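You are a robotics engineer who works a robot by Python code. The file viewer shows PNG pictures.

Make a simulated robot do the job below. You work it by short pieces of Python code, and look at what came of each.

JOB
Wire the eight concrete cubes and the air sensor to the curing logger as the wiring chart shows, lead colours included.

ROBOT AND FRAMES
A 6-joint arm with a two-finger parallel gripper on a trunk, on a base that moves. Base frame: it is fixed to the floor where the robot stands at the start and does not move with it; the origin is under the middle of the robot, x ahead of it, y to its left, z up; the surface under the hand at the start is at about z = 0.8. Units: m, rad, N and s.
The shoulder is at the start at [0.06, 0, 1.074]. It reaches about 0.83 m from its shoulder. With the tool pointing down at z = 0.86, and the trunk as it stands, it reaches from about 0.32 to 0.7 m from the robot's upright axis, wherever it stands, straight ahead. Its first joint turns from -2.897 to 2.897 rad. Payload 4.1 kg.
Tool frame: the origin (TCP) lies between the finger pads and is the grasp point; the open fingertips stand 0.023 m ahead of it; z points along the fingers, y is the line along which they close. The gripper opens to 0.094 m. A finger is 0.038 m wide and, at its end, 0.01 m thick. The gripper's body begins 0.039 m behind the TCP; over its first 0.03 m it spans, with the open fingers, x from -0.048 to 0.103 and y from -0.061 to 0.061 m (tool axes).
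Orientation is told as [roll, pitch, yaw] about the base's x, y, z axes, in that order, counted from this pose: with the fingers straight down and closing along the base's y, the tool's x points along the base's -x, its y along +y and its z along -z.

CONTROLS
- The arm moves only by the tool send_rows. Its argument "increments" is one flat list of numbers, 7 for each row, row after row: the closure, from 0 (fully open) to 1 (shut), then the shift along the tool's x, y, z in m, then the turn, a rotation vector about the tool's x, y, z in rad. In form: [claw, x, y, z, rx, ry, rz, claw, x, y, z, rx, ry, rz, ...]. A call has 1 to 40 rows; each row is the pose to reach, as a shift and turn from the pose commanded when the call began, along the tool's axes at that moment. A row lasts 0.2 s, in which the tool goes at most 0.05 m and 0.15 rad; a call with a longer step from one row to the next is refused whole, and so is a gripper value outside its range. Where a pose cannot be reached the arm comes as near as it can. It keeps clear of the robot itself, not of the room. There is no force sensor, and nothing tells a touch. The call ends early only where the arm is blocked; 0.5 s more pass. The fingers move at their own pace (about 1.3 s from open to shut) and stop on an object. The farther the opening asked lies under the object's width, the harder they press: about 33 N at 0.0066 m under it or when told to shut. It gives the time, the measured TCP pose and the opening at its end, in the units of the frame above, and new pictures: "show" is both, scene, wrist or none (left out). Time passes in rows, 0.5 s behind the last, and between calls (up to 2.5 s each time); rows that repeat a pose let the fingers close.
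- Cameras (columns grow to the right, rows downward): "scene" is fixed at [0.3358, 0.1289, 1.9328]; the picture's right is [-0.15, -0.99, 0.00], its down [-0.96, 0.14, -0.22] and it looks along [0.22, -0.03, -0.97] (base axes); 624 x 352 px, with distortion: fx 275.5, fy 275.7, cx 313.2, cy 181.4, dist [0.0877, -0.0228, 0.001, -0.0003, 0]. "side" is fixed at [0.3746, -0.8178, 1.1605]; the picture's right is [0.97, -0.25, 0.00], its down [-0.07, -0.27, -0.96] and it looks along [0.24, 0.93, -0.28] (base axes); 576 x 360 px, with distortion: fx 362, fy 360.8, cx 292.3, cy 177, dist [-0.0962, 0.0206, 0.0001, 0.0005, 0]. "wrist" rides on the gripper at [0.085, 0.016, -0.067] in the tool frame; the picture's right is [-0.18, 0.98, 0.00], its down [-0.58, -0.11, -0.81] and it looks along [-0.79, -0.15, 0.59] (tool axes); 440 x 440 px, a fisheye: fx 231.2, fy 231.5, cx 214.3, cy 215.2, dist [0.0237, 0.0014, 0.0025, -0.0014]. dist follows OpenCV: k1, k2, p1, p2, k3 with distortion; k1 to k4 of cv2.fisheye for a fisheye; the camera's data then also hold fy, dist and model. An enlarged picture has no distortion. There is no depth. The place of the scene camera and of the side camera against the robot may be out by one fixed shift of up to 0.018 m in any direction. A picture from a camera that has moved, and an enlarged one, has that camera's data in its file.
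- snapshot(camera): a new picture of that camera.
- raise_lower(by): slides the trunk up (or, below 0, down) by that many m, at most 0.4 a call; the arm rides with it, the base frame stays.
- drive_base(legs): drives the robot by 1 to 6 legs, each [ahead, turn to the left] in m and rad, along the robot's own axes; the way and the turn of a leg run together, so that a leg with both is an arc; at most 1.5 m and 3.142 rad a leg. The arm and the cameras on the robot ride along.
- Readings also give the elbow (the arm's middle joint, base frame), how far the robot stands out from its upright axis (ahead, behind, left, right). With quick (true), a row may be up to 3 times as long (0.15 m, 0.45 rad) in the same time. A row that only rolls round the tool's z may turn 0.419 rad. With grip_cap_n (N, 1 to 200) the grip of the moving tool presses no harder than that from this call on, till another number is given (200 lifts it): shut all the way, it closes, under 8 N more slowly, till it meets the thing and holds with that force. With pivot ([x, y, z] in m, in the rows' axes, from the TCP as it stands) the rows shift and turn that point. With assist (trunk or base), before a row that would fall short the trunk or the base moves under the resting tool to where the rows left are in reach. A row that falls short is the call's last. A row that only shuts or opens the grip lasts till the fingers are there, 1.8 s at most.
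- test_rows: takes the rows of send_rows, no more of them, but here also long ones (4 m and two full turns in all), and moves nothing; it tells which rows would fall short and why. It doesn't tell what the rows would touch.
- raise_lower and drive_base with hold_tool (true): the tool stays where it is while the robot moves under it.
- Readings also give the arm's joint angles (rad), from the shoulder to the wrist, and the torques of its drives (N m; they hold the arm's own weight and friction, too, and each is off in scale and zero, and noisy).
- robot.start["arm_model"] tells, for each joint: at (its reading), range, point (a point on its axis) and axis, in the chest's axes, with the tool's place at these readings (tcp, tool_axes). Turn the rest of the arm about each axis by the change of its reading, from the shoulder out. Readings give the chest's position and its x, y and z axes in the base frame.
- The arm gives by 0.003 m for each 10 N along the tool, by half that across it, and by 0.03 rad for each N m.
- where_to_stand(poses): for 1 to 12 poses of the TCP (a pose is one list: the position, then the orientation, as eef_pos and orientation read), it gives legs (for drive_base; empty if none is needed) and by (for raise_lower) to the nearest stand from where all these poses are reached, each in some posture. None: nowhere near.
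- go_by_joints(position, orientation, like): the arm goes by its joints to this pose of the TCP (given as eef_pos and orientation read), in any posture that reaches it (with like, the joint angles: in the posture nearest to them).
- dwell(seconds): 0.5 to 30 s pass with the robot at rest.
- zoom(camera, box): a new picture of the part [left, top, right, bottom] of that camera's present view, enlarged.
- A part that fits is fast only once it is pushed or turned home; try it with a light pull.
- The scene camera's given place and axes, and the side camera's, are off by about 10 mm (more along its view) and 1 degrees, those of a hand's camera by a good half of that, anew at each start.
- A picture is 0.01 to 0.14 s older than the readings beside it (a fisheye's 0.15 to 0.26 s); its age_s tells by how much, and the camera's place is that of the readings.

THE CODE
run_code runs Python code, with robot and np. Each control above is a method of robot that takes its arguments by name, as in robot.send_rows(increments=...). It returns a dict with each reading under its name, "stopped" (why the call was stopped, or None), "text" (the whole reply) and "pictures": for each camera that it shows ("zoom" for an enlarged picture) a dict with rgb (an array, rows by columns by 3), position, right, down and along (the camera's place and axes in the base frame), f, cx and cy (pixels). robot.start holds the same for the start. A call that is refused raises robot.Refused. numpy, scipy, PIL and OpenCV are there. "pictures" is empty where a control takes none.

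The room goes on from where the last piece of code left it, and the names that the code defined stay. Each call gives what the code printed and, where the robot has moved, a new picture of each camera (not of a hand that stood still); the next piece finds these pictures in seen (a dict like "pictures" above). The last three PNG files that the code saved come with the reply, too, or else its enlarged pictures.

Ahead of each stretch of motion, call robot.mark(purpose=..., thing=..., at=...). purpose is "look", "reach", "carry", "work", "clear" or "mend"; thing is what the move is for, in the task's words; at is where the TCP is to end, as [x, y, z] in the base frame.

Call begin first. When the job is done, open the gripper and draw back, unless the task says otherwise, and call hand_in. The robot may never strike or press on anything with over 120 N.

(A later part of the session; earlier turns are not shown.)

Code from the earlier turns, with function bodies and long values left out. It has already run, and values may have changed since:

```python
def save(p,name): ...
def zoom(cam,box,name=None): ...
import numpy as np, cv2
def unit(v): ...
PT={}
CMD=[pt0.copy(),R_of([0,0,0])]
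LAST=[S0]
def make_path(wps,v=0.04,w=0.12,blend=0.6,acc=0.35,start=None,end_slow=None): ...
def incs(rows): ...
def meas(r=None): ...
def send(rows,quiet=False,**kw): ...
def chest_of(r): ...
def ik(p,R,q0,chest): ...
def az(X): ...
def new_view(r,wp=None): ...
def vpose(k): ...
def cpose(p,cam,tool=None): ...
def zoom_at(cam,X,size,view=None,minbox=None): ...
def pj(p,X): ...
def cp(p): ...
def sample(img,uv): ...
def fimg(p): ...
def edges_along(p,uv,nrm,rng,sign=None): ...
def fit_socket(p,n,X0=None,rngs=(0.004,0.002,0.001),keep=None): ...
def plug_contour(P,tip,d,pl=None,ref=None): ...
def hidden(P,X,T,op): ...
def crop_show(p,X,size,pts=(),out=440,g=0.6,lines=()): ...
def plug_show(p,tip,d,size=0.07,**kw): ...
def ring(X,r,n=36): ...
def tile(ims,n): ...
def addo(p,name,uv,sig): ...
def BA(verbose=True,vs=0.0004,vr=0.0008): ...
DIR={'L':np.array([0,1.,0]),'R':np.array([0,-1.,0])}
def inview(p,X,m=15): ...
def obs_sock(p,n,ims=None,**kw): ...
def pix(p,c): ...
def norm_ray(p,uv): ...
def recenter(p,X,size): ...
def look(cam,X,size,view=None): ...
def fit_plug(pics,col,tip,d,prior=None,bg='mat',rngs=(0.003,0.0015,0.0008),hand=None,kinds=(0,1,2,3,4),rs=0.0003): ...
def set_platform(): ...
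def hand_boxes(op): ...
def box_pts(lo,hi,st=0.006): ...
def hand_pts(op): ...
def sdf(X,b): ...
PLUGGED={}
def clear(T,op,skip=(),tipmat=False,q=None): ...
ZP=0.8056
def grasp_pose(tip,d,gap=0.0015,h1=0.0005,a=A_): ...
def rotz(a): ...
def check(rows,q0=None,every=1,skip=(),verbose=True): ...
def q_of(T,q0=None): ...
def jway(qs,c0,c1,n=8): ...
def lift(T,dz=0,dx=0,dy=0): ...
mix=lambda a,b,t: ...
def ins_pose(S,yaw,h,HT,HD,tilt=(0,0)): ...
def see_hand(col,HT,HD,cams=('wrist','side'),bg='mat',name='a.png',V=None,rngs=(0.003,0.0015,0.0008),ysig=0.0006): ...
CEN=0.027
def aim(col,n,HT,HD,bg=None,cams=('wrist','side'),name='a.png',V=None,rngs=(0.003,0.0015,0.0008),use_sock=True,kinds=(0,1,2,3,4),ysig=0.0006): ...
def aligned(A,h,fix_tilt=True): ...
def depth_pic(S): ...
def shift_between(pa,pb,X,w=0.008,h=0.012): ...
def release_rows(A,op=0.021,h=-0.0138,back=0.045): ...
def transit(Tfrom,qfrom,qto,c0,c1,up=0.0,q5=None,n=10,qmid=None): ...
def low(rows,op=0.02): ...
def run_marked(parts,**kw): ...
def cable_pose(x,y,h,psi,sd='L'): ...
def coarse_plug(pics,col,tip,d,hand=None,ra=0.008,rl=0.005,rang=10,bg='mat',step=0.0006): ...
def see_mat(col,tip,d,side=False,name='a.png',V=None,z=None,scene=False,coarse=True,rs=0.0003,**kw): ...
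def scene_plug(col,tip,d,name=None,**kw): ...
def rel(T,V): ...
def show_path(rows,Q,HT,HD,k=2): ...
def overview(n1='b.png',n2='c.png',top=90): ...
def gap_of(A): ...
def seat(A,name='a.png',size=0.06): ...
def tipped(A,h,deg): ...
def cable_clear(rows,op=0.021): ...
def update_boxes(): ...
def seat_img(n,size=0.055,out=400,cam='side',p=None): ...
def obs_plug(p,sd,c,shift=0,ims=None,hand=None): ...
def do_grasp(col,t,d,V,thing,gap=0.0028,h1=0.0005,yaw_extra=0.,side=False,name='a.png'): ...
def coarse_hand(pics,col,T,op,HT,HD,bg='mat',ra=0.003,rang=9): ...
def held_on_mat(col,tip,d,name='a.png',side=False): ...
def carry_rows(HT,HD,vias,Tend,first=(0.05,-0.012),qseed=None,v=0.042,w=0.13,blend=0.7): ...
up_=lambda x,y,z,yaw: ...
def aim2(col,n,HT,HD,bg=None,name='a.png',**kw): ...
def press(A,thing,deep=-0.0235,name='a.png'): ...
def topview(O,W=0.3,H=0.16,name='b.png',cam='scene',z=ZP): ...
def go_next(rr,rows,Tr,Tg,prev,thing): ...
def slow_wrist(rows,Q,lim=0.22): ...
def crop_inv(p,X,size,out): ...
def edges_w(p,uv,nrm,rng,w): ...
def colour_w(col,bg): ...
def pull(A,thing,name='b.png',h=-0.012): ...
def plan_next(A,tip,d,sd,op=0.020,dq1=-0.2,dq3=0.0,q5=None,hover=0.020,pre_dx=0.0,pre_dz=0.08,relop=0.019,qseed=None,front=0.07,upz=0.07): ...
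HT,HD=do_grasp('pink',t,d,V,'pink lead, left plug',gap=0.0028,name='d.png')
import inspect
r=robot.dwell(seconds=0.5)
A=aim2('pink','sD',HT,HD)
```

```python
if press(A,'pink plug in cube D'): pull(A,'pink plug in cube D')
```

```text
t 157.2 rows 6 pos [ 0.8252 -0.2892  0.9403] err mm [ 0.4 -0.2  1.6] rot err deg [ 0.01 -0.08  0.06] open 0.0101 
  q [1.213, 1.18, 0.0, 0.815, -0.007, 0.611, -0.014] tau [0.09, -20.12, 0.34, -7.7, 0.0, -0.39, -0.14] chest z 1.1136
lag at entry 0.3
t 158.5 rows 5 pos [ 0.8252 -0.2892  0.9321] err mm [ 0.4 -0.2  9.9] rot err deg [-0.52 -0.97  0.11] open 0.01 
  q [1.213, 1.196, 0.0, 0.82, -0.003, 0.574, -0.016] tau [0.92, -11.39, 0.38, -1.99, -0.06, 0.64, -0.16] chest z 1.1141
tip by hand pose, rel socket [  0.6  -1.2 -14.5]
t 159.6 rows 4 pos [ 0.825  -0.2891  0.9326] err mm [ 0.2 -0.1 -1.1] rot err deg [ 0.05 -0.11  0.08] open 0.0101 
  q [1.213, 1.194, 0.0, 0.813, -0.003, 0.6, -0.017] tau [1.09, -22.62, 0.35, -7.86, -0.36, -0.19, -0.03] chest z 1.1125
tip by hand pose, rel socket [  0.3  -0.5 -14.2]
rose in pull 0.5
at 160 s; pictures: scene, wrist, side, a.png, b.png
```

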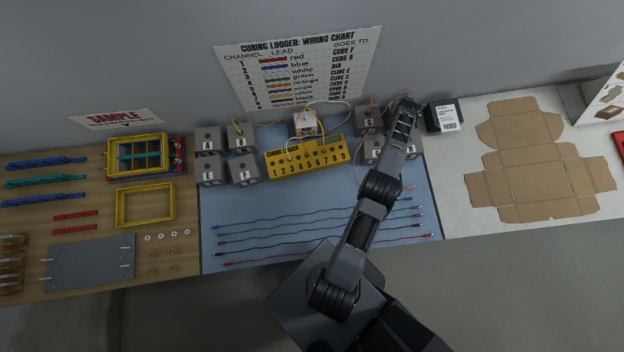

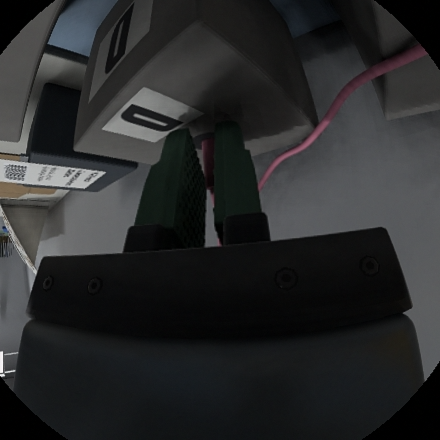

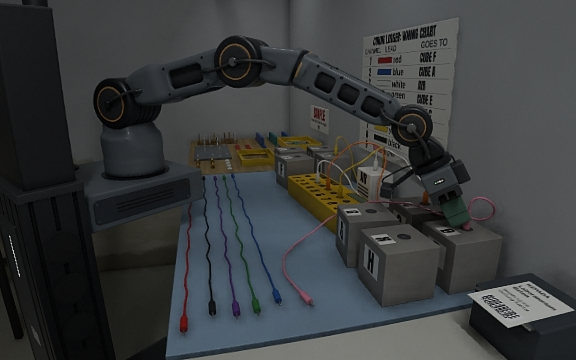

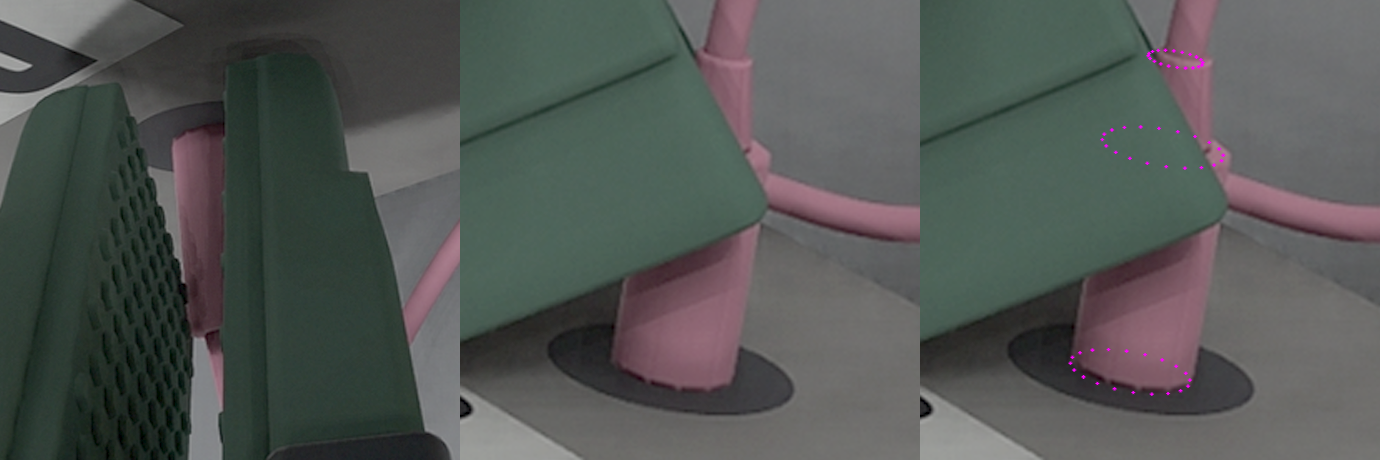

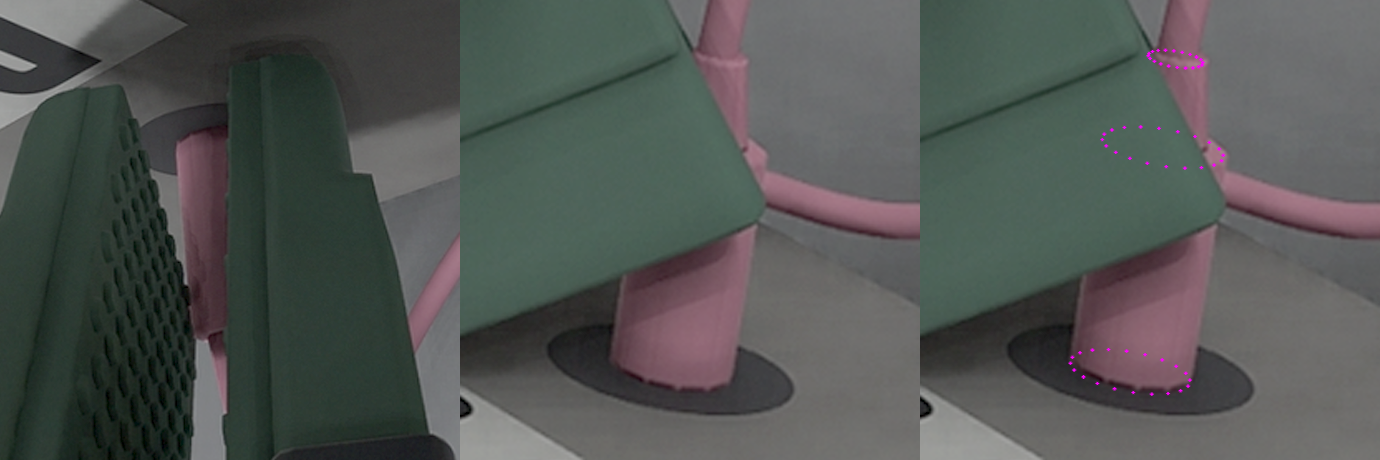

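```python
PLUGGED['sD']='pink'
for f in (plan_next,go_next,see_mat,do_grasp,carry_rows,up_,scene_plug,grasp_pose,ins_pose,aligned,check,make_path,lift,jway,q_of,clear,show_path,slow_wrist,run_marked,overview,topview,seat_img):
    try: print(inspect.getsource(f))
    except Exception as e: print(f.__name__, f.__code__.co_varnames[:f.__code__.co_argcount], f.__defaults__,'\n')
print(DIR,CEN)
```

```text
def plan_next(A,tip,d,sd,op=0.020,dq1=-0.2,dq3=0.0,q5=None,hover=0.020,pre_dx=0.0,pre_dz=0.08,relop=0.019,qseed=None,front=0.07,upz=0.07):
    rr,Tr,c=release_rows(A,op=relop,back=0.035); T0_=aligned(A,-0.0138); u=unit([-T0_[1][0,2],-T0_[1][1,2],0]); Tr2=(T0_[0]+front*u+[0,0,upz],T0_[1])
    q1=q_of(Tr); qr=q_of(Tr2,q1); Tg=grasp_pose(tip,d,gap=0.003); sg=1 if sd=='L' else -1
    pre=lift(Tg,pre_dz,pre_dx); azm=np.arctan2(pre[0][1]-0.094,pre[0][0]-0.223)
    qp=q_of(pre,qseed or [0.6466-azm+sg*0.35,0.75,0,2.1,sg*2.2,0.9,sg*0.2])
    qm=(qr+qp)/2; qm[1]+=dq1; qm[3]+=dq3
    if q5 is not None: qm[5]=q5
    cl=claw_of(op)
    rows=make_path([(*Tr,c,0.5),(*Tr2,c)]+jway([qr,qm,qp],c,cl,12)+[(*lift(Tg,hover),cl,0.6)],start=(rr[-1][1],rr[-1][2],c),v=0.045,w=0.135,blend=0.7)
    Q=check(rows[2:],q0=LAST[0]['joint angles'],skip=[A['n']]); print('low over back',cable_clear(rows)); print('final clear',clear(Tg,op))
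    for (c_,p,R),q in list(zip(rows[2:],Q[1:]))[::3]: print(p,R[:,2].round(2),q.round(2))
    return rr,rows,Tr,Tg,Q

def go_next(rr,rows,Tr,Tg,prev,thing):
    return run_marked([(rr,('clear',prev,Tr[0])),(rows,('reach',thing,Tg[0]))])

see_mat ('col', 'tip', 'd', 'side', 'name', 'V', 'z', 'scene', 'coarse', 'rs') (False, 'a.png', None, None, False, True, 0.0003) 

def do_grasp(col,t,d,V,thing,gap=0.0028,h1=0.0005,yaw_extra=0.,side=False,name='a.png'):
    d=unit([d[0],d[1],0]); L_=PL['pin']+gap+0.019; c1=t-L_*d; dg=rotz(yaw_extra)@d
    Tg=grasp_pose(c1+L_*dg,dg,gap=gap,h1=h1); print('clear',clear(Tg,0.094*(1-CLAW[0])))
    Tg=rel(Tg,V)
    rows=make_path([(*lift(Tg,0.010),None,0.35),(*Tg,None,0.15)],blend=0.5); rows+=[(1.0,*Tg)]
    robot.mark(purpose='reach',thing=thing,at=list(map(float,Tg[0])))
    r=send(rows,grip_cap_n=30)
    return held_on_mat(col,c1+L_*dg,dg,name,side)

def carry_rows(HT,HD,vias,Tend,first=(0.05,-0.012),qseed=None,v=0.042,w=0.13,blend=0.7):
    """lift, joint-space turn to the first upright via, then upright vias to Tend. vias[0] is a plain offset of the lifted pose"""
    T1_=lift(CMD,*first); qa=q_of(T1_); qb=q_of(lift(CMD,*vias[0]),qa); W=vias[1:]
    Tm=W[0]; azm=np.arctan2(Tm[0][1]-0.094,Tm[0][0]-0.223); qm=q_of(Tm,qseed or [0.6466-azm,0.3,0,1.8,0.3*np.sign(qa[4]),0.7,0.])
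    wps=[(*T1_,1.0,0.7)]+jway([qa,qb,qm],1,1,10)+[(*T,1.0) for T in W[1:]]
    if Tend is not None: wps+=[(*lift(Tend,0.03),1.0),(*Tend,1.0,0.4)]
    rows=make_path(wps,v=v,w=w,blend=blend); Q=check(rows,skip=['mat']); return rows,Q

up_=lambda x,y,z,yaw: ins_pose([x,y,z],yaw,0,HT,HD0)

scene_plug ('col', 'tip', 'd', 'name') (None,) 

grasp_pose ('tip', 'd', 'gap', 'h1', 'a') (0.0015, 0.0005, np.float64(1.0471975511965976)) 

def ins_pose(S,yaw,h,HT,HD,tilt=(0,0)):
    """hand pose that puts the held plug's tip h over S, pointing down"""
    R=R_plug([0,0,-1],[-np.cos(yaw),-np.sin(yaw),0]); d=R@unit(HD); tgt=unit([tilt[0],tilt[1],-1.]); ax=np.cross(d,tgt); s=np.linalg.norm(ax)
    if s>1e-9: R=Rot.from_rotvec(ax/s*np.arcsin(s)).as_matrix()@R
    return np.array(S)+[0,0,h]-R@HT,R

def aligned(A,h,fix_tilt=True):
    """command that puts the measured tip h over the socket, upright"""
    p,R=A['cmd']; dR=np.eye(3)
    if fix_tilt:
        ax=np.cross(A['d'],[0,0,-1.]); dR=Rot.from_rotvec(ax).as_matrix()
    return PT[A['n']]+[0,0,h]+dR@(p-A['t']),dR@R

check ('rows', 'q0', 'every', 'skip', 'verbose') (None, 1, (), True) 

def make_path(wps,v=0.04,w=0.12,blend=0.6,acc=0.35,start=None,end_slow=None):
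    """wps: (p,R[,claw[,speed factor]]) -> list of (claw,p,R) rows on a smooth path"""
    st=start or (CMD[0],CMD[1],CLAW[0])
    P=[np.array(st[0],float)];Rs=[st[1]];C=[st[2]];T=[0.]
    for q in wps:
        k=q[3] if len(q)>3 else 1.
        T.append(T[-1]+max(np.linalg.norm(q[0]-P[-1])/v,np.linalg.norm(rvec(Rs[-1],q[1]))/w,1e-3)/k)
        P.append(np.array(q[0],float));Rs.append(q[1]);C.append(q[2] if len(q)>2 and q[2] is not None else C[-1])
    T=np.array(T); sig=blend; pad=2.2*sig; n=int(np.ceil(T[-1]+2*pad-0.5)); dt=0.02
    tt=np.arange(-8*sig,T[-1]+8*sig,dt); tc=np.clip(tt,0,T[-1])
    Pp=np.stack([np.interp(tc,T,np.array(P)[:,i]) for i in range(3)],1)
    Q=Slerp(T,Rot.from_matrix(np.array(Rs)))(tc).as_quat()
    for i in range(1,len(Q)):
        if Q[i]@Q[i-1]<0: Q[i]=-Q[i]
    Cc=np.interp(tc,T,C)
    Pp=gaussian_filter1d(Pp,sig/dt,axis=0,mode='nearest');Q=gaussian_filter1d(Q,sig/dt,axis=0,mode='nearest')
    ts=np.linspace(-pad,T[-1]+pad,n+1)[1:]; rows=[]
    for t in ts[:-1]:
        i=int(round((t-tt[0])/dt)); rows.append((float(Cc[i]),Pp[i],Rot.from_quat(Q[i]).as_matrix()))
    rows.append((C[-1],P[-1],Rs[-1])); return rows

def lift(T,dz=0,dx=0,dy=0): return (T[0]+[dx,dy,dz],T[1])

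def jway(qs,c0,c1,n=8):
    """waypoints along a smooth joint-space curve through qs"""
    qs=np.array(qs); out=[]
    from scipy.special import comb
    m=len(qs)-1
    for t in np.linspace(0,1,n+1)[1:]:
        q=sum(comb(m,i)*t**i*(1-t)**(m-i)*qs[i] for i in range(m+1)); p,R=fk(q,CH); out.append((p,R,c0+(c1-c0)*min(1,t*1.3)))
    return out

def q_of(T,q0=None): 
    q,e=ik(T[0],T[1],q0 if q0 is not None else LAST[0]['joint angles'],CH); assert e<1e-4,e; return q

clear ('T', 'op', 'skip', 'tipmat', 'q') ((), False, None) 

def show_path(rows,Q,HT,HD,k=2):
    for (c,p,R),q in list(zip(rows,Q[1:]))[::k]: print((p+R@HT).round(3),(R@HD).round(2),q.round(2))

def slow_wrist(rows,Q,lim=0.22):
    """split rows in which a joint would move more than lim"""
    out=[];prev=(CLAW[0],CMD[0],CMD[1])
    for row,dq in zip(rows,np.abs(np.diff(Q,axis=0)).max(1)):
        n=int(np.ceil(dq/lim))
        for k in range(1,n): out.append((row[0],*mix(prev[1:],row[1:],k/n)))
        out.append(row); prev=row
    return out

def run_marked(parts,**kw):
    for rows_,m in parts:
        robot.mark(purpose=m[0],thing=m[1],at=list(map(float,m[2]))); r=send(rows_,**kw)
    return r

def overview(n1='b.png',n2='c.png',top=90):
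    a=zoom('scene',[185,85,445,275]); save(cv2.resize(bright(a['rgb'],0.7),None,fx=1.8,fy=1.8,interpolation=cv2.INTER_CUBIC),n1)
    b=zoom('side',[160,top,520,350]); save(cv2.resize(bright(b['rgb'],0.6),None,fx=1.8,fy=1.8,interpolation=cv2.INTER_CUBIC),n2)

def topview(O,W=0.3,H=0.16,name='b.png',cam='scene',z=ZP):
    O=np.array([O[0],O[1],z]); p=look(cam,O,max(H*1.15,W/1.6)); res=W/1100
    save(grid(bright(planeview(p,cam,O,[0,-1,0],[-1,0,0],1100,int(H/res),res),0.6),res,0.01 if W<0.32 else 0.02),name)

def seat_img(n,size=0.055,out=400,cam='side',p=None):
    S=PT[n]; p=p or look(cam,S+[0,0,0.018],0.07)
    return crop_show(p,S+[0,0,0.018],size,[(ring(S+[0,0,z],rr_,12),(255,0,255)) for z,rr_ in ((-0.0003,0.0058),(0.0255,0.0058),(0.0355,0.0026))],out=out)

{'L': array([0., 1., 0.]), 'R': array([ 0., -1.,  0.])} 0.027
at 160 s; pictures: none, as the robot has not moved
```

```python
t,d=scene_plug('pink',np.array([0.54,-0.33,ZP]),rotz(0.2)@DIR['R'],'a.png',ra=0.015,rl=0.015,rang=15)
print(t,d)
overview()
```

```text
pink scene: tip [ 0.5467 -0.3275  0.8056] dir [ 0.2263 -0.9741 -0.0004] [('scene', 42, 38, 0.09, 5.54)]
[ 0.5467 -0.3275  0.8056] [ 0.2263 -0.9741  0.    ]
at 160 s; pictures: a.png, b.png, c.png
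```

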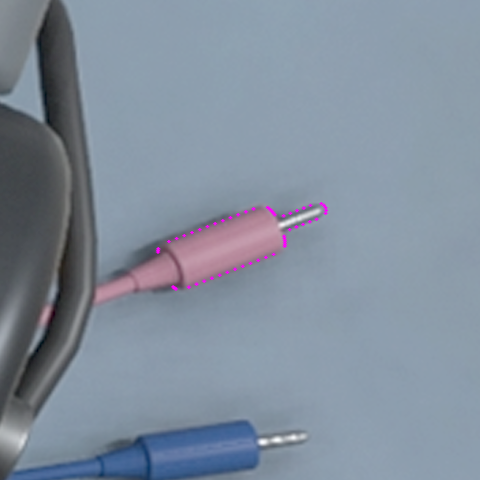

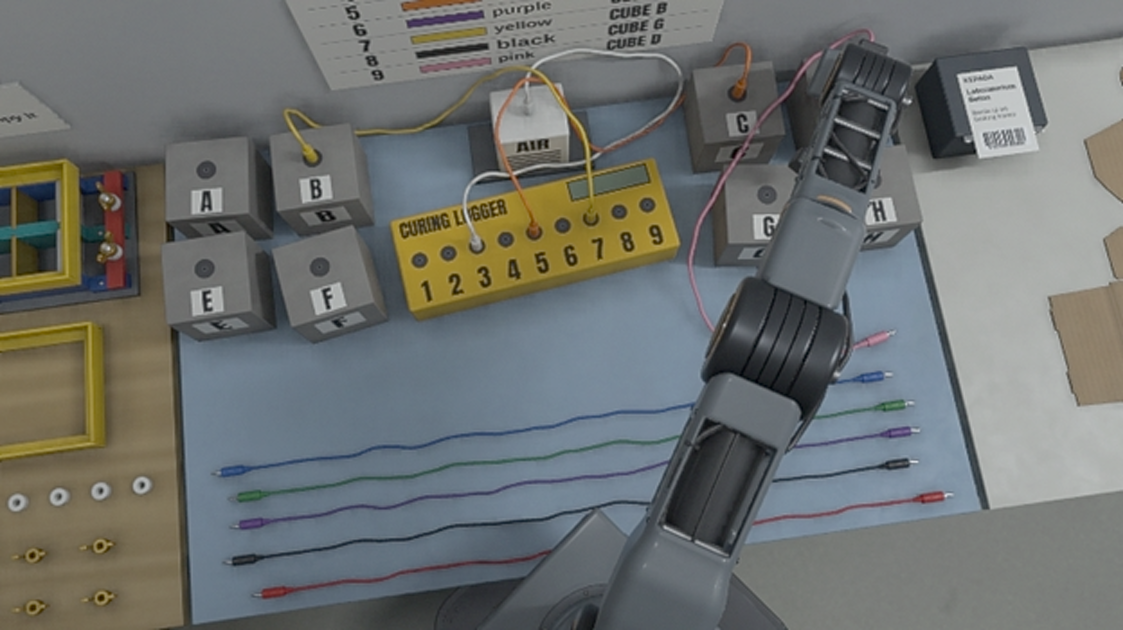

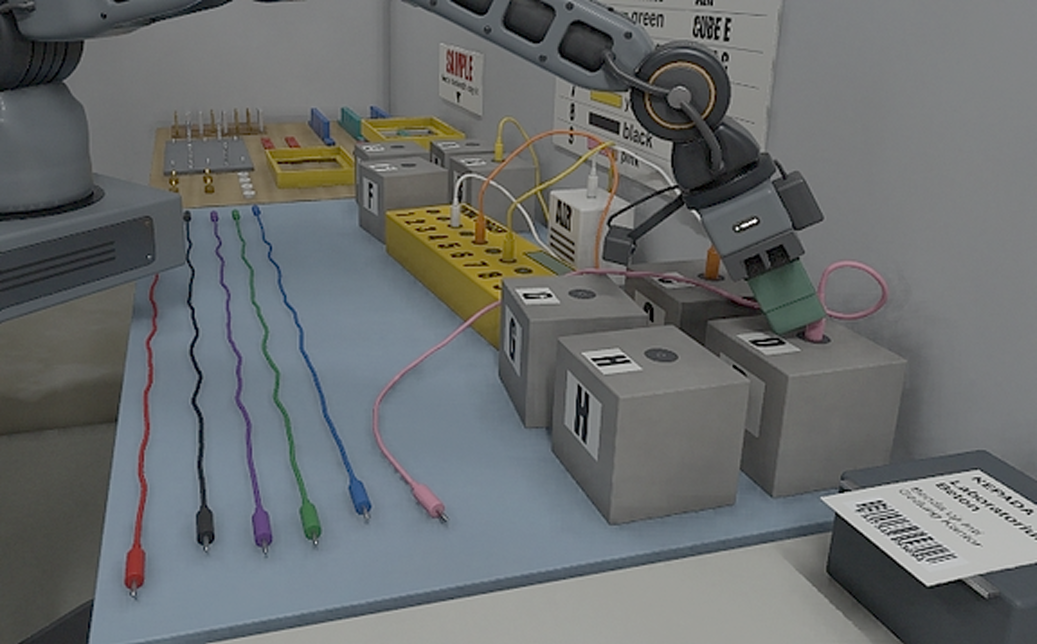

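```python
def settle():
    LAST[0]=robot.dwell(seconds=0.5)
rr,rows,Tr,Tg,Q=plan_next(A,t,d,'R',op=0.020,dq1=-0.2)
print(len(rr),len(rows),np.abs(np.diff(Q,axis=0)).max(0).round(2))
```

```text
rows 26 step 0.035 0.135 max dq [0.01 0.14 0.19 0.12 0.05 0.03] limit margin [1.53 0.87 0.45 0.44 1.07 2.82] min|q5| 0.49 clear (30.4, 'mat', 'sidebox', 25) q end [ 1.33  0.95  0.    2.05 -2.42  0.94 -0.11]
low over back [0.904 0.914 0.933 0.955 0.966 0.965 0.961 0.958 0.957 0.957 1.012 1.015   nan   nan   nan   nan   nan   nan   nan   nan   nan   nan   nan   nan   nan   nan
   nan   nan]
final clear [(10.4, 'mat', 'sidebox'), (55.0, 'mat', 'wrist'), (77.6, 'G', 'body')]
[ 0.8089 -0.2787  0.9628] [ 0.43 -0.28 -0.86] [ 1.21  1.05  0.    1.   -0.01  0.56 -0.01]
[ 0.7406 -0.2582  0.9971] [ 0.34 -0.32 -0.88] [ 1.22  0.78  0.    1.39 -0.17  0.5  -0.03]
[ 0.6851 -0.2747  0.9877] [ 0.17 -0.44 -0.88] [ 1.24  0.72  0.    1.51 -0.54  0.56 -0.06]
[ 0.6345 -0.2912  0.9798] [ 0.02 -0.57 -0.82] [ 1.26  0.69  0.    1.63 -0.9   0.62 -0.09]
[ 0.5931 -0.3045  0.9723] [-0.06 -0.69 -0.72] [ 1.27  0.68  0.    1.76 -1.26  0.68 -0.11]
[ 0.5639 -0.3107  0.9614] [-0.06 -0.79 -0.61] [ 1.29  0.69  0.    1.88 -1.62  0.73 -0.14]
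[ 0.5464 -0.3055  0.942 ] [ 0.03 -0.85 -0.52] [ 1.31  0.71  0.    2.   -1.98  0.79 -0.16]
[ 0.5372 -0.2859  0.908 ] [ 0.17 -0.85 -0.5 ] [ 1.33  0.77  0.    2.11 -2.33  0.86 -0.18]
[ 0.5362 -0.2823  0.8507] [ 0.2  -0.84 -0.5 ] [ 1.33  0.95  0.    2.05 -2.42  0.93 -0.11]
3 28 [0.01 0.14 0.   0.19 0.12 0.05 0.03]
at 160 s; pictures: none, as the robot has not moved
```

```python
go_next(rr,rows,Tr,Tg,'pink plug in cube D','pink lead, free plug')
settle()
t,d,V=see_mat('pink',t,d,side=True)
save(seat_img('sD'),'b.png')
```

```text
t 161.4 rows 3 pos [ 0.8252 -0.2903  0.9321] err mm [ 0.4 -1.3  0.2] rot err deg [ 0.04 -0.03  0.06] open 0.0192 
  q [1.215, 1.192, 0.0, 0.817, -0.002, 0.6, -0.019] tau [0.8, -21.67, 0.33, -8.61, 0.06, -0.5, -0.12] chest z 1.1127
t 167.3 rows 28 pos [ 0.5359 -0.2825  0.8483] err mm [-0.3 -0.2 -0.2] rot err deg [-0.07  0.1   0.02] open 0.0192 
  q [1.333, 0.953, 0.0, 2.042, -2.424, 0.935, -0.113] tau [0.05, -16.11, 0.43, -3.19, -0.17, 0.98, -0.07] chest z 1.1127
tip [ 0.5467 -0.3266  0.8056] dir [ 0.2291 -0.9734  0.0018] [('wrist', 38, 27, 0.11, 5.54), ('side', 57, 50, 0.05, 5.87)] 
 in tool: tip [-15.4  -0.4  60.2] dir [ 0.5001 -0.0037  0.866 ] pose-cmd [ 0.1 -1.   0.5]
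at 168 s; pictures: scene, wrist, side, a.png, b.png
```

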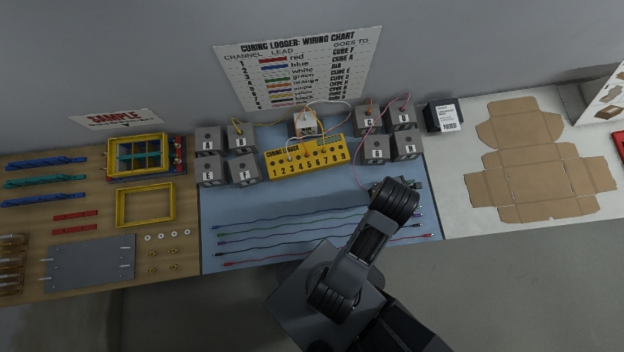

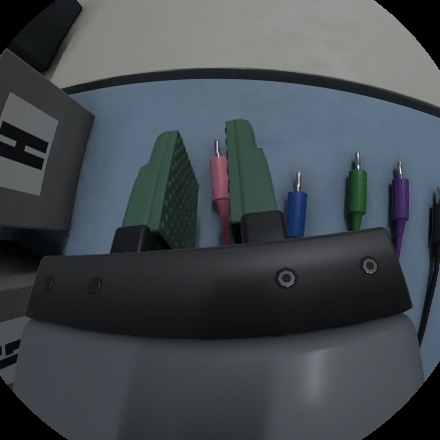

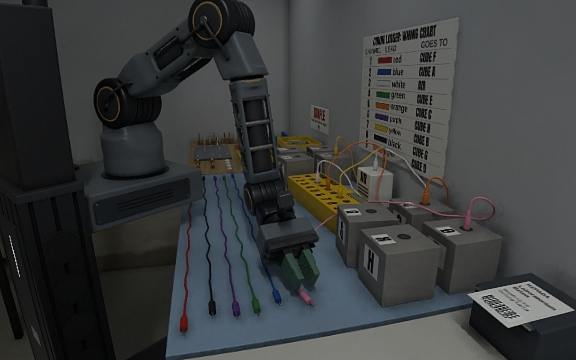

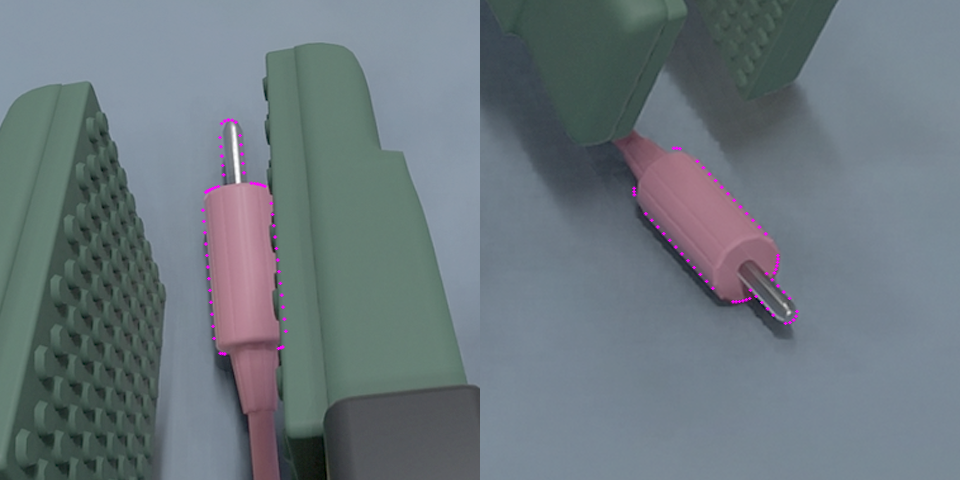

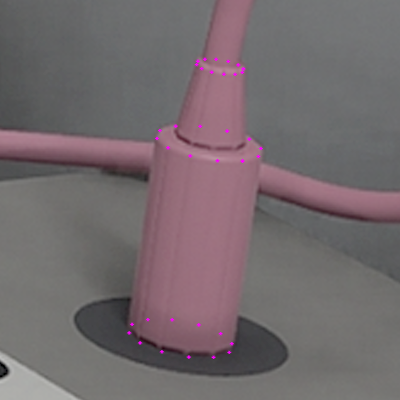

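```python
HT,HD=do_grasp('pink',t,d,V,'pink lead, free plug')
HD0=unit([0.5,0.5*HD[1],0.866])
for yaw in (0.3,0.2,0.1,-0.6):
    T_=ins_pose(PT['s9'],yaw,-0.014,HT,HD0); print(yaw,clear(T_,0.02,skip=['s9']),q_of(T_,[0.9,0.6,0,1.6,-0.8*np.sign(yaw),0.4,0.5*np.sign(yaw)]).round(2))
```

```text
clear [(10.4, 'mat', 'sidebox'), (55.0, 'mat', 'wrist'), (77.7, 'G', 'body')]
t 169.7 rows 6 pos [ 0.5354 -0.2813  0.8291] err mm [-0.6 -0.4  1. ] rot err deg [-0.07  0.1  -0.19] open 0.0108 
  q [1.33, 1.014, 0.0, 2.011, -2.433, 0.96, -0.089] tau [0.15, -16.17, 0.27, -3.02, -0.13, 0.98, -0.14] chest z 1.1127
[('wrist', 22, 18, 0.05, 5.86)] in tool: tip [ 3.1 -0.4 52. ] dir [ 0.4969 -0.0101  0.8678] gap 3.1 pose-cmd [-0.1 -1.1  0.6]
0.3 [(3.1, 'logger', 'tip-'), (22.3, 'G', 'body'), (45.3, 's7', 'tip+')] [ 1.03  0.75  0.    1.87 -1.88 -0.34  1.28]
0.2 [(3.1, 'logger', 'tip-'), (26.0, 'G', 'body'), (45.5, 's7', 'fin+')] [ 1.01  0.73  0.    1.9  -1.78 -0.28  1.29]
0.1 [(3.1, 'logger', 'tip-'), (30.5, 'G', 'body'), (44.4, 's7', 'fin+')] [ 0.99  0.72  0.    1.92 -1.66 -0.22  1.27]
-0.6 [(3.1, 'logger', 'tip-'), (19.2, 's7', 'body'), (66.7, 's5', 'body')] [ 0.81  0.72  0.    1.92  1.64 -0.21 -1.25]
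at 170 s; pictures: scene, wrist, side, a.png
```

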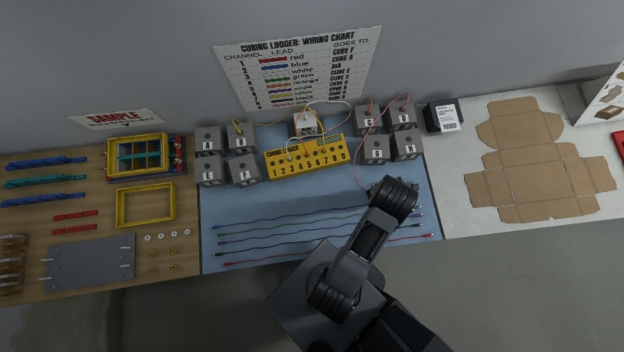

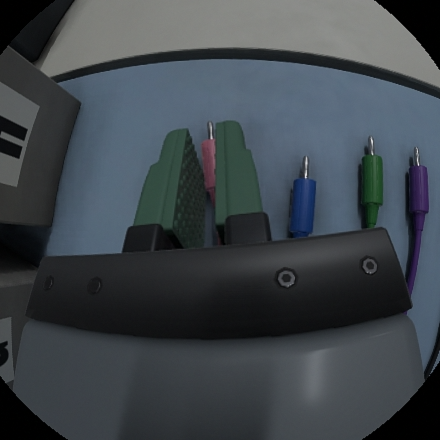

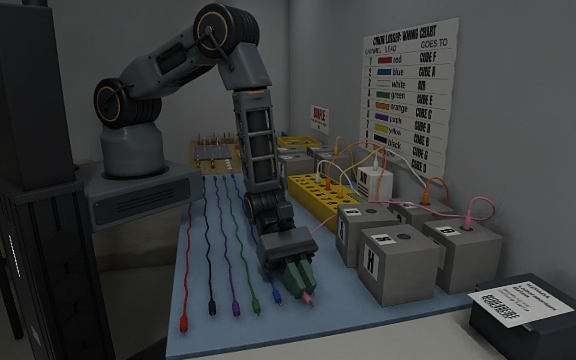

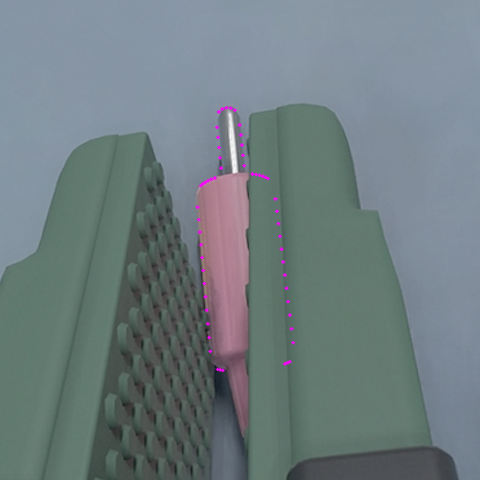

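```python
Th=ins_pose(PT['s9'],0.2,0.012,HT,HD0)
rows,Q=carry_rows(HT,HD0,[(0.2,0.0,0.0),up_(0.62,-0.20,1.15,-0.35),up_(0.73,-0.10,1.21,0.05),up_(0.785,-0.05,1.16,0.2),up_(0.77,-0.04,1.02,0.2)],Th)
show_path(rows,Q,HT,HD0,2); print(len(rows),np.abs(np.diff(Q,axis=0)).max(0).round(2))
```

```text
rows 39 step 0.042 0.13 max dq [0.07 0.11 0.1  0.18 0.11 0.2 ] limit margin [1.5  1.05 0.42 0.42 1.03 1.33] min|q5| 0.3 clear (29.2, 'logger', 'tip-', 38) q end [ 1.01  0.67  0.    1.91  1.19  0.3  -1.68]
[ 0.547 -0.326  0.807] [ 0.23 -0.97  0.  ] [ 1.33  1.01  0.    2.02 -2.44  0.96 -0.08]
[ 0.538 -0.327  0.849] [ 0.23 -0.97  0.  ] [ 1.34  0.87  0.    2.11 -2.42  0.92 -0.12]
[ 0.528 -0.34   0.922] [ 0.1  -0.99  0.01] [ 1.34  0.66  0.    2.14 -2.21  0.83 -0.26]
[ 0.511 -0.346  0.972] [-0.11 -0.99 -0.03] [ 1.34  0.52  0.    2.12 -1.89  0.78 -0.36]
[ 0.497 -0.342  1.   ] [-0.3  -0.95 -0.12] [ 1.34  0.43  0.    2.09 -1.61  0.76 -0.42]
[ 0.49  -0.33   1.018] [-0.44 -0.87 -0.25] [ 1.34  0.36  0.    2.06 -1.34  0.75 -0.45]
[ 0.492 -0.314  1.031] [-0.52 -0.76 -0.4 ] [ 1.35  0.3   0.    2.02 -1.07  0.74 -0.48]
[ 0.503 -0.295  1.043] [-0.54 -0.63 -0.56] [ 1.35  0.25  0.    1.99 -0.81  0.75 -0.5 ]
[ 0.521 -0.273  1.058] [-0.5  -0.48 -0.72] [ 1.35  0.2   0.    1.95 -0.56  0.75 -0.51]
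[ 0.547 -0.251  1.077] [-0.4  -0.34 -0.85] [ 1.36  0.16  0.    1.91 -0.3   0.76 -0.52]
[ 0.577 -0.228  1.104] [-0.25 -0.19 -0.95] [ 1.36  0.11  0.    1.87 -0.05  0.77 -0.53]
[ 0.611 -0.205  1.139] [-0.07 -0.05 -1.  ] [ 1.36  0.08  0.    1.83  0.19  0.78 -0.53]
[ 0.662 -0.162  1.173] [-0. -0. -1.] [ 1.27  0.11  0.    1.71  0.28  0.86 -0.55]
[ 0.721 -0.108  1.199] [-0.  0. -1.] [ 1.13  0.2   0.    1.51  0.3   0.98 -0.61]
[ 0.771 -0.062  1.167] [ 0.  0. -1.] [ 1.03  0.33  0.    1.45  0.33  0.94 -0.68]
[ 0.778 -0.045  1.092] [-0. -0. -1.] [ 1.    0.38  0.    1.59  0.4   0.75 -0.78]
[ 0.766 -0.04   1.01 ] [ 0.  0. -1.] [ 0.99  0.45  0.    1.76  0.53  0.55 -0.95]
[ 0.745 -0.038  0.93 ] [ 0.  0. -1.] [ 1.01  0.55  0.    1.88  0.83  0.37 -1.29]
[ 0.736 -0.037  0.881] [ 0.  0. -1.] [ 1.01  0.64  0.    1.91  1.13  0.3  -1.61]
[ 0.736 -0.037  0.872] [-0.  0. -1.] [ 1.01  0.67  0.    1.91  1.19  0.3  -1.68]
39 [0.07 0.11 0.   0.1  0.18 0.11 0.2 ]
at 170 s; pictures: none, as the robot has not moved
```

```python
robot.mark(purpose='carry',thing='pink plug to logger channel 9',at=list(map(float,Th[0])))
send(rows); settle()
A=aim2('pink','s9',HT,HD)
overview()
```

```text
t 177.9 rows 39 pos [ 0.7145 -0.0422  0.9188] err mm [ 1.3 -0.4  0.5] rot err deg [-0.26  0.33 -0.06] open 0.0108 
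  q [1.012, 0.663, 0.0, 1.908, 1.157, 0.295, -1.642] tau [0.33, -15.34, 0.65, -5.96, 0.18, -0.02, -0.14] chest z 1.1127
socket n 72 r 10.15 rms 0.14 view shift [-0.4 -0.8 -0.6]
tip-socket mm [ 2.51 -6.13 13.26] dir [ 0.0504 -0.1435 -0.9884] [('wrist', 24, 11, 0.35, 5.8), ('side', 20, 14, 0.17, 5.73)] 
 in tool: tip [ 1.8 -5.3 51.3] dir [ 0.4701 -0.1531  0.8692] pose-cmd [ 1.  -1.3  0.2]
gap 1.0
at 178 s; pictures: scene, wrist, side, a.png, b.png, c.png
```

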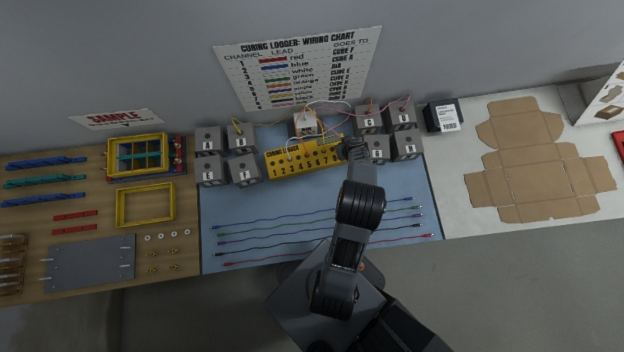

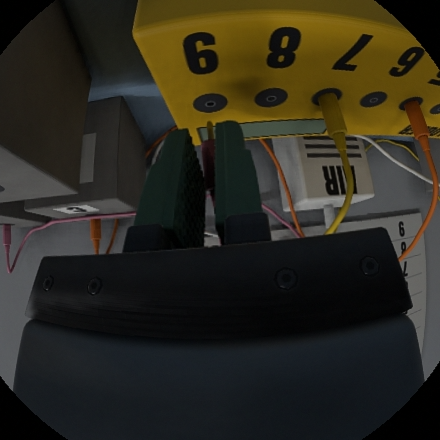

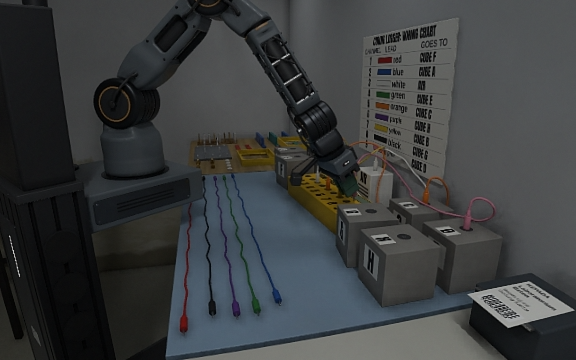

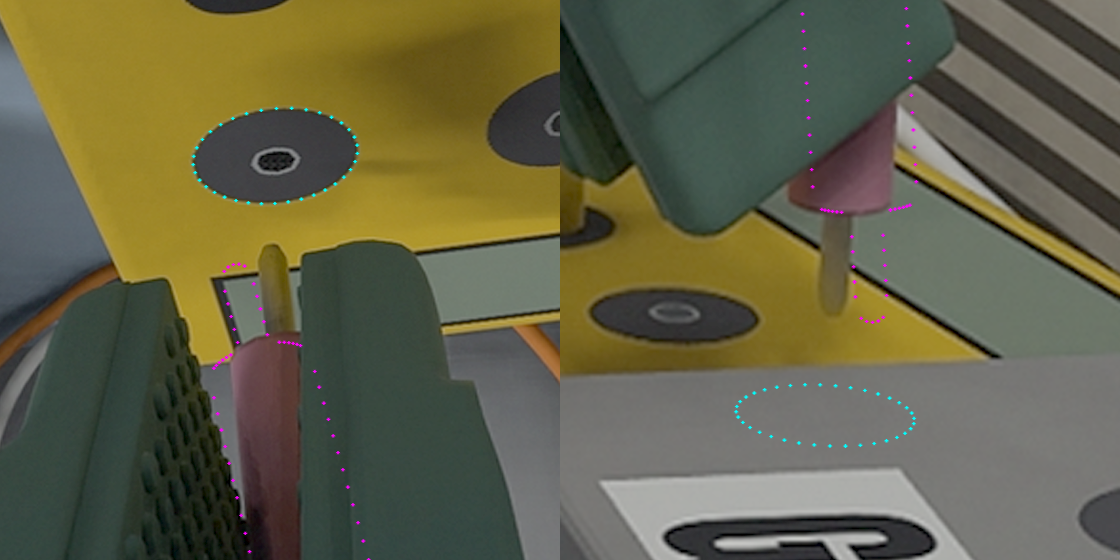

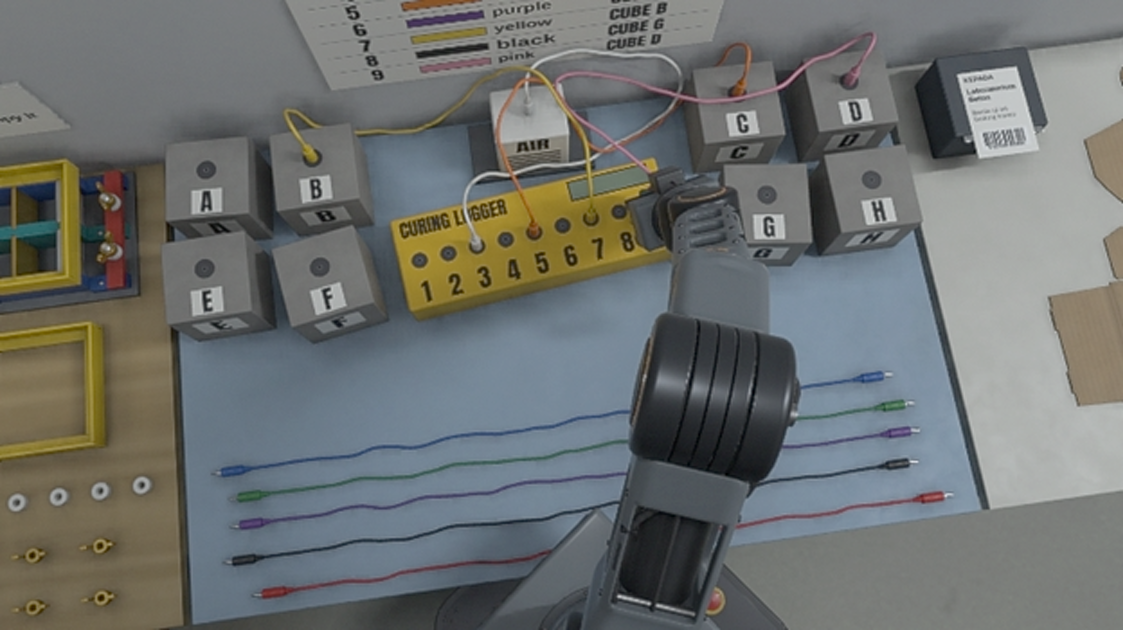

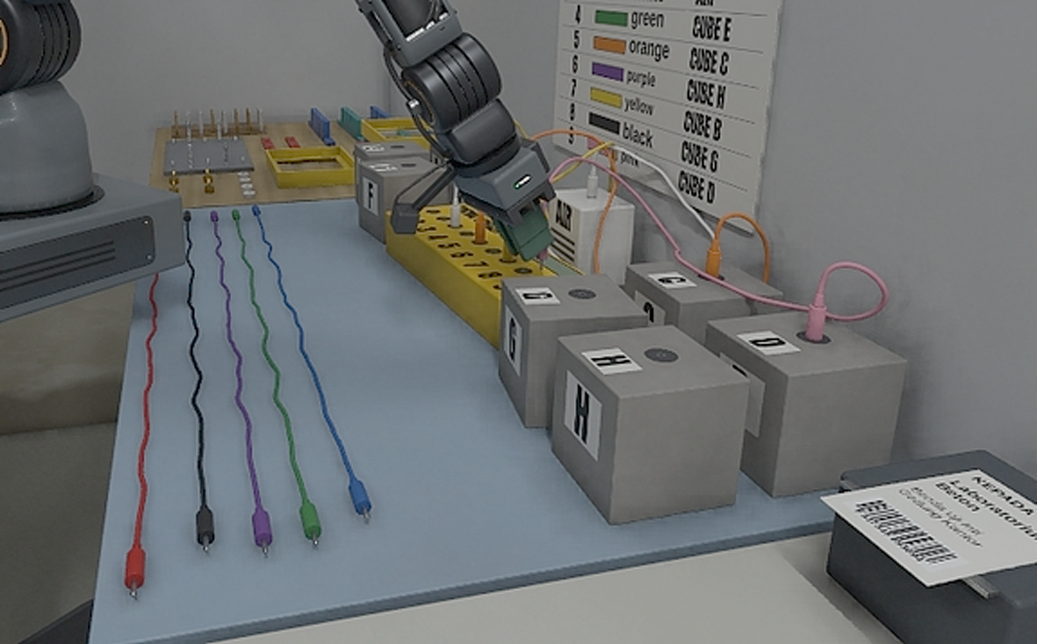

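```python
A=aim('pink','s9',HT,HD,V=A['V'],bg='any',rngs=(0.0012,0.0009,0.0007)); print(gap_of(A))
```

```text
socket n 72 r 10.15 rms 0.15 view shift [-0.3 -0.8 -0.6]
tip-socket mm [-0.29 -1.6  12.55] dir [-0.0069 -0.0075 -0.9999] [('wrist', 22, 22, 0.07, 5.86), ('side', 32, 32, 0.08, 5.83)] 
 in tool: tip [ 3.8 -0.3 51. ] dir [ 0.5016 -0.0085  0.8651] pose-cmd [ 1.  -1.4  0.2]
0.002497677955971905
at 178 s; pictures: a.png
```

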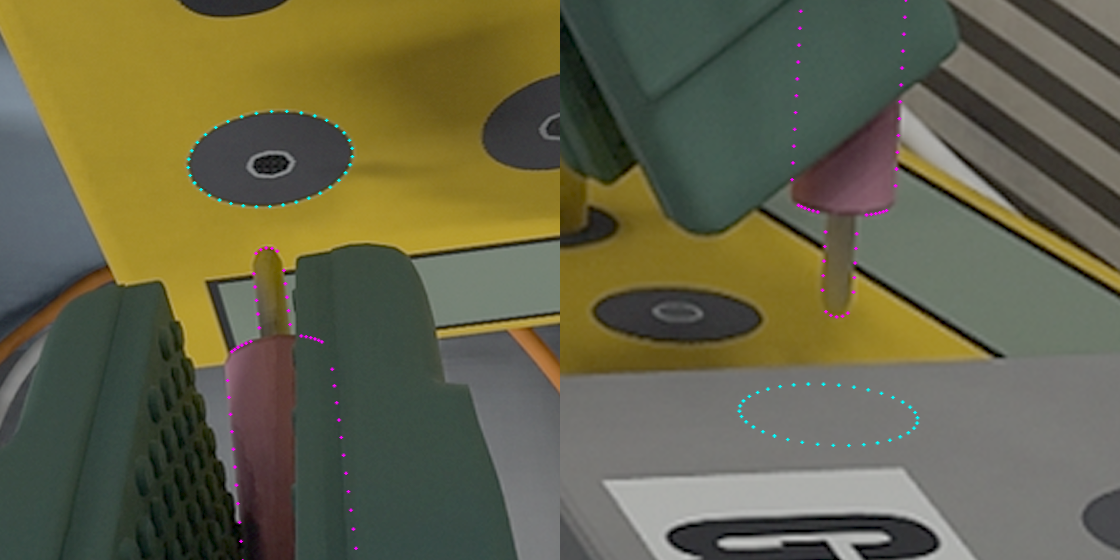

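```python
if press(A,'pink plug in channel 9',deep=-0.022): pull(A,'pink plug in channel 9')
```

```text
t 180.2 rows 6 pos [ 0.7128 -0.0416  0.8998] err mm [-0.4 -1.   1.3] rot err deg [-0.32 -0.13 -0.  ] open 0.0108 
  q [1.012, 0.714, 0.0, 1.904, 1.349, 0.284, -1.838] tau [-0.62, -13.96, 0.42, -4.62, 0.11, 0.28, -0.11] chest z 1.1126
lag at entry 1.0
t 181.5 rows 5 pos [ 0.7138 -0.042   0.8924] err mm [ 0.6 -1.4  8.9] rot err deg [-0.13 -0.8  -0.03] open 0.0108 
  q [1.016, 0.737, 0.0, 1.904, 1.466, 0.288, -1.958] tau [0.57, -7.02, 0.45, -0.76, -0.42, -0.42, -0.12] chest z 1.1128
tip by hand pose, rel socket [  1.   -0.9 -13. ]
t 182.5 rows 4 pos [ 0.7141 -0.0421  0.8928] err mm [ 0.9 -1.5 -0.7] rot err deg [-0.08  0.21  0.  ] open 0.0108 
  q [1.016, 0.731, 0.0, 1.901, 1.382, 0.288, -1.871] tau [-0.16, -17.85, 0.4, -5.13, 0.04, 0.35, -0.08] chest z 1.1125
tip by hand pose, rel socket [ -0.7   0.1 -13.4]
rose in pull 0.4
at 182 s; pictures: scene, wrist, side, a.png, b.png
```

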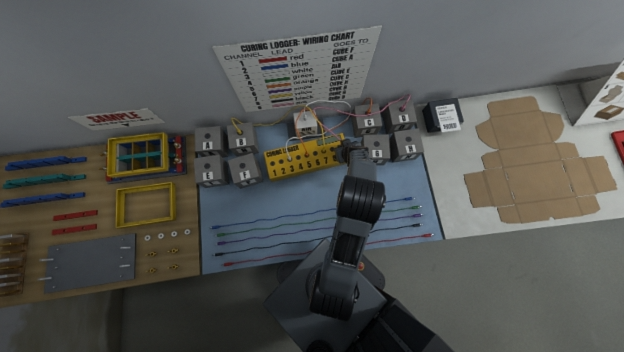

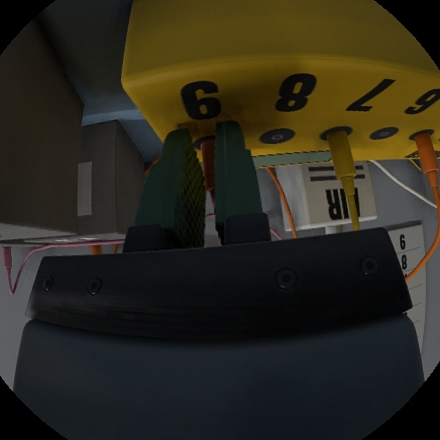

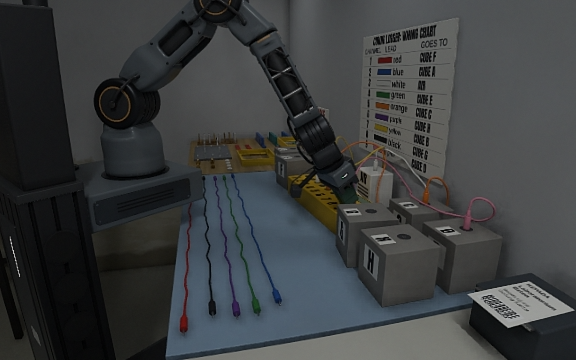

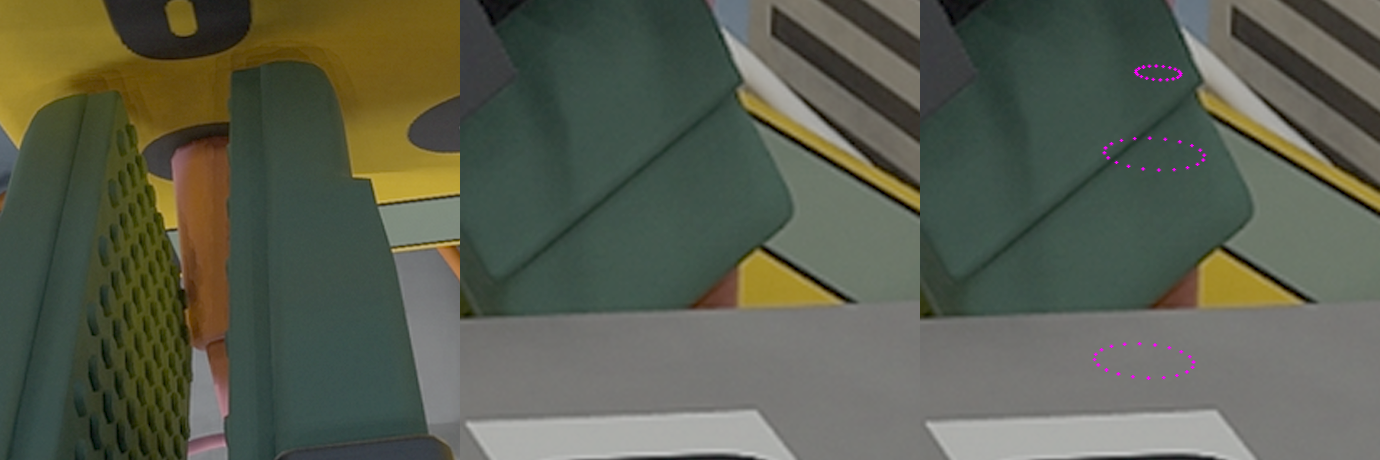

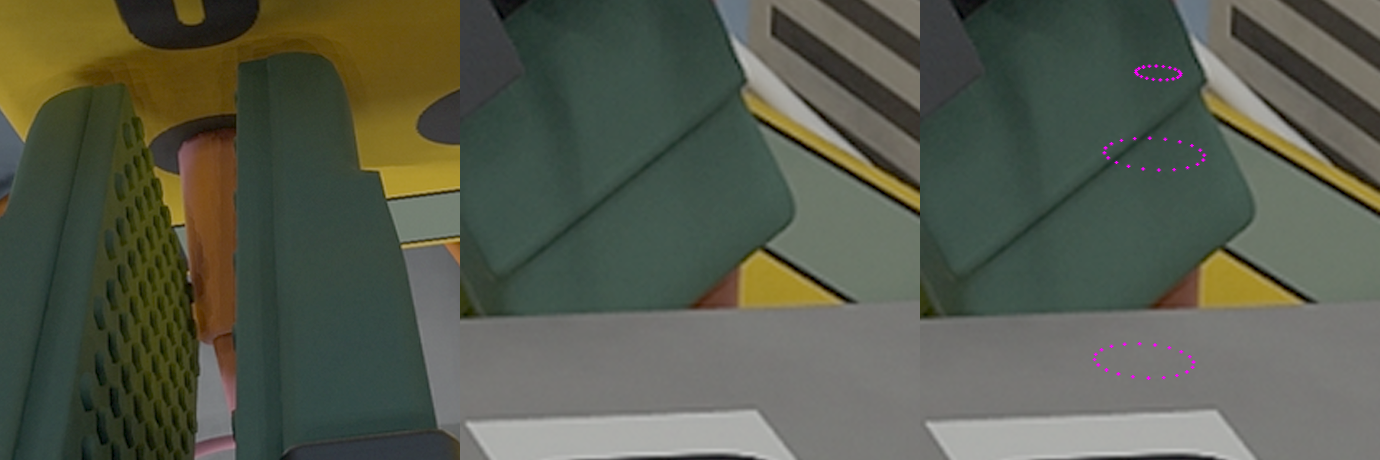

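```python
PLUGGED['s9']='pink'
t,d=scene_plug('blue',PT['pRblue']+CEN*DIR['R'],DIR['R'],'a.png',ra=0.004,rl=0.004,rang=6)
rr,rows,Tr,Tg,Q=plan_next(A,t,d,'R',op=0.019,dq1=-0.2,dq3=0.1)
print(len(rr),len(rows),np.abs(np.diff(Q,axis=0)).max(0).round(2))
```

```text
blue scene: tip [ 0.4938 -0.3118  0.8056] dir [ 0.0085 -1.     -0.0002] [('scene', 42, 36, 0.07, 5.63)]
rows 23 step 0.034 0.135 max dq [0.04 0.11 0.09 0.22 0.04 0.1 ] limit margin [1.56 1.12 0.34 0.67 1.01 1.13] min|q5| 0.29 clear (30.4, 'mat', 'sidebox', 22) q end [ 1.3   0.94  0.    2.12 -2.19  0.99 -0.08]
low over back [0.864 0.874 0.893 0.922   nan   nan   nan   nan   nan   nan   nan   nan   nan   nan   nan   nan   nan   nan   nan   nan   nan   nan   nan   nan   nan]
final clear [(10.4, 'mat', 'sidebox'), (55.0, 'mat', 'wrist'), (107.6, 'G', 'wrist')]
[ 0.6946 -0.0447  0.9226] [ 0.49  0.11 -0.86] [ 1.04  0.62  0.    1.98  1.29  0.31 -1.79]
[ 0.6153 -0.0528  0.9498] [ 0.37  0.15 -0.92] [ 1.13  0.43  0.    2.16  0.89  0.4  -1.62]
[ 0.545  -0.066   0.9264] [ 0.06  0.11 -0.99] [ 1.17  0.44  0.    2.2   0.25  0.52 -1.32]
[ 0.4834 -0.1077  0.914 ] [-0.23 -0.09 -0.97] [ 1.2   0.48  0.    2.22 -0.34  0.62 -1.04]
[ 0.4486 -0.1668  0.9138] [-0.37 -0.39 -0.85] [ 1.23  0.54  0.    2.23 -0.92  0.72 -0.77]
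[ 0.4518 -0.2262  0.9167] [-0.3  -0.68 -0.67] [ 1.26  0.62  0.    2.22 -1.51  0.82 -0.48]
[ 0.4871 -0.262   0.905 ] [-0.04 -0.85 -0.52] [ 1.29  0.74  0.    2.2  -2.06  0.92 -0.21]
[ 0.4934 -0.2653  0.8508] [ 0.01 -0.87 -0.5 ] [ 1.3   0.93  0.    2.12 -2.19  0.99 -0.09]
3 25 [0.04 0.11 0.   0.09 0.22 0.04 0.1 ]
at 182 s; pictures: a.png
```

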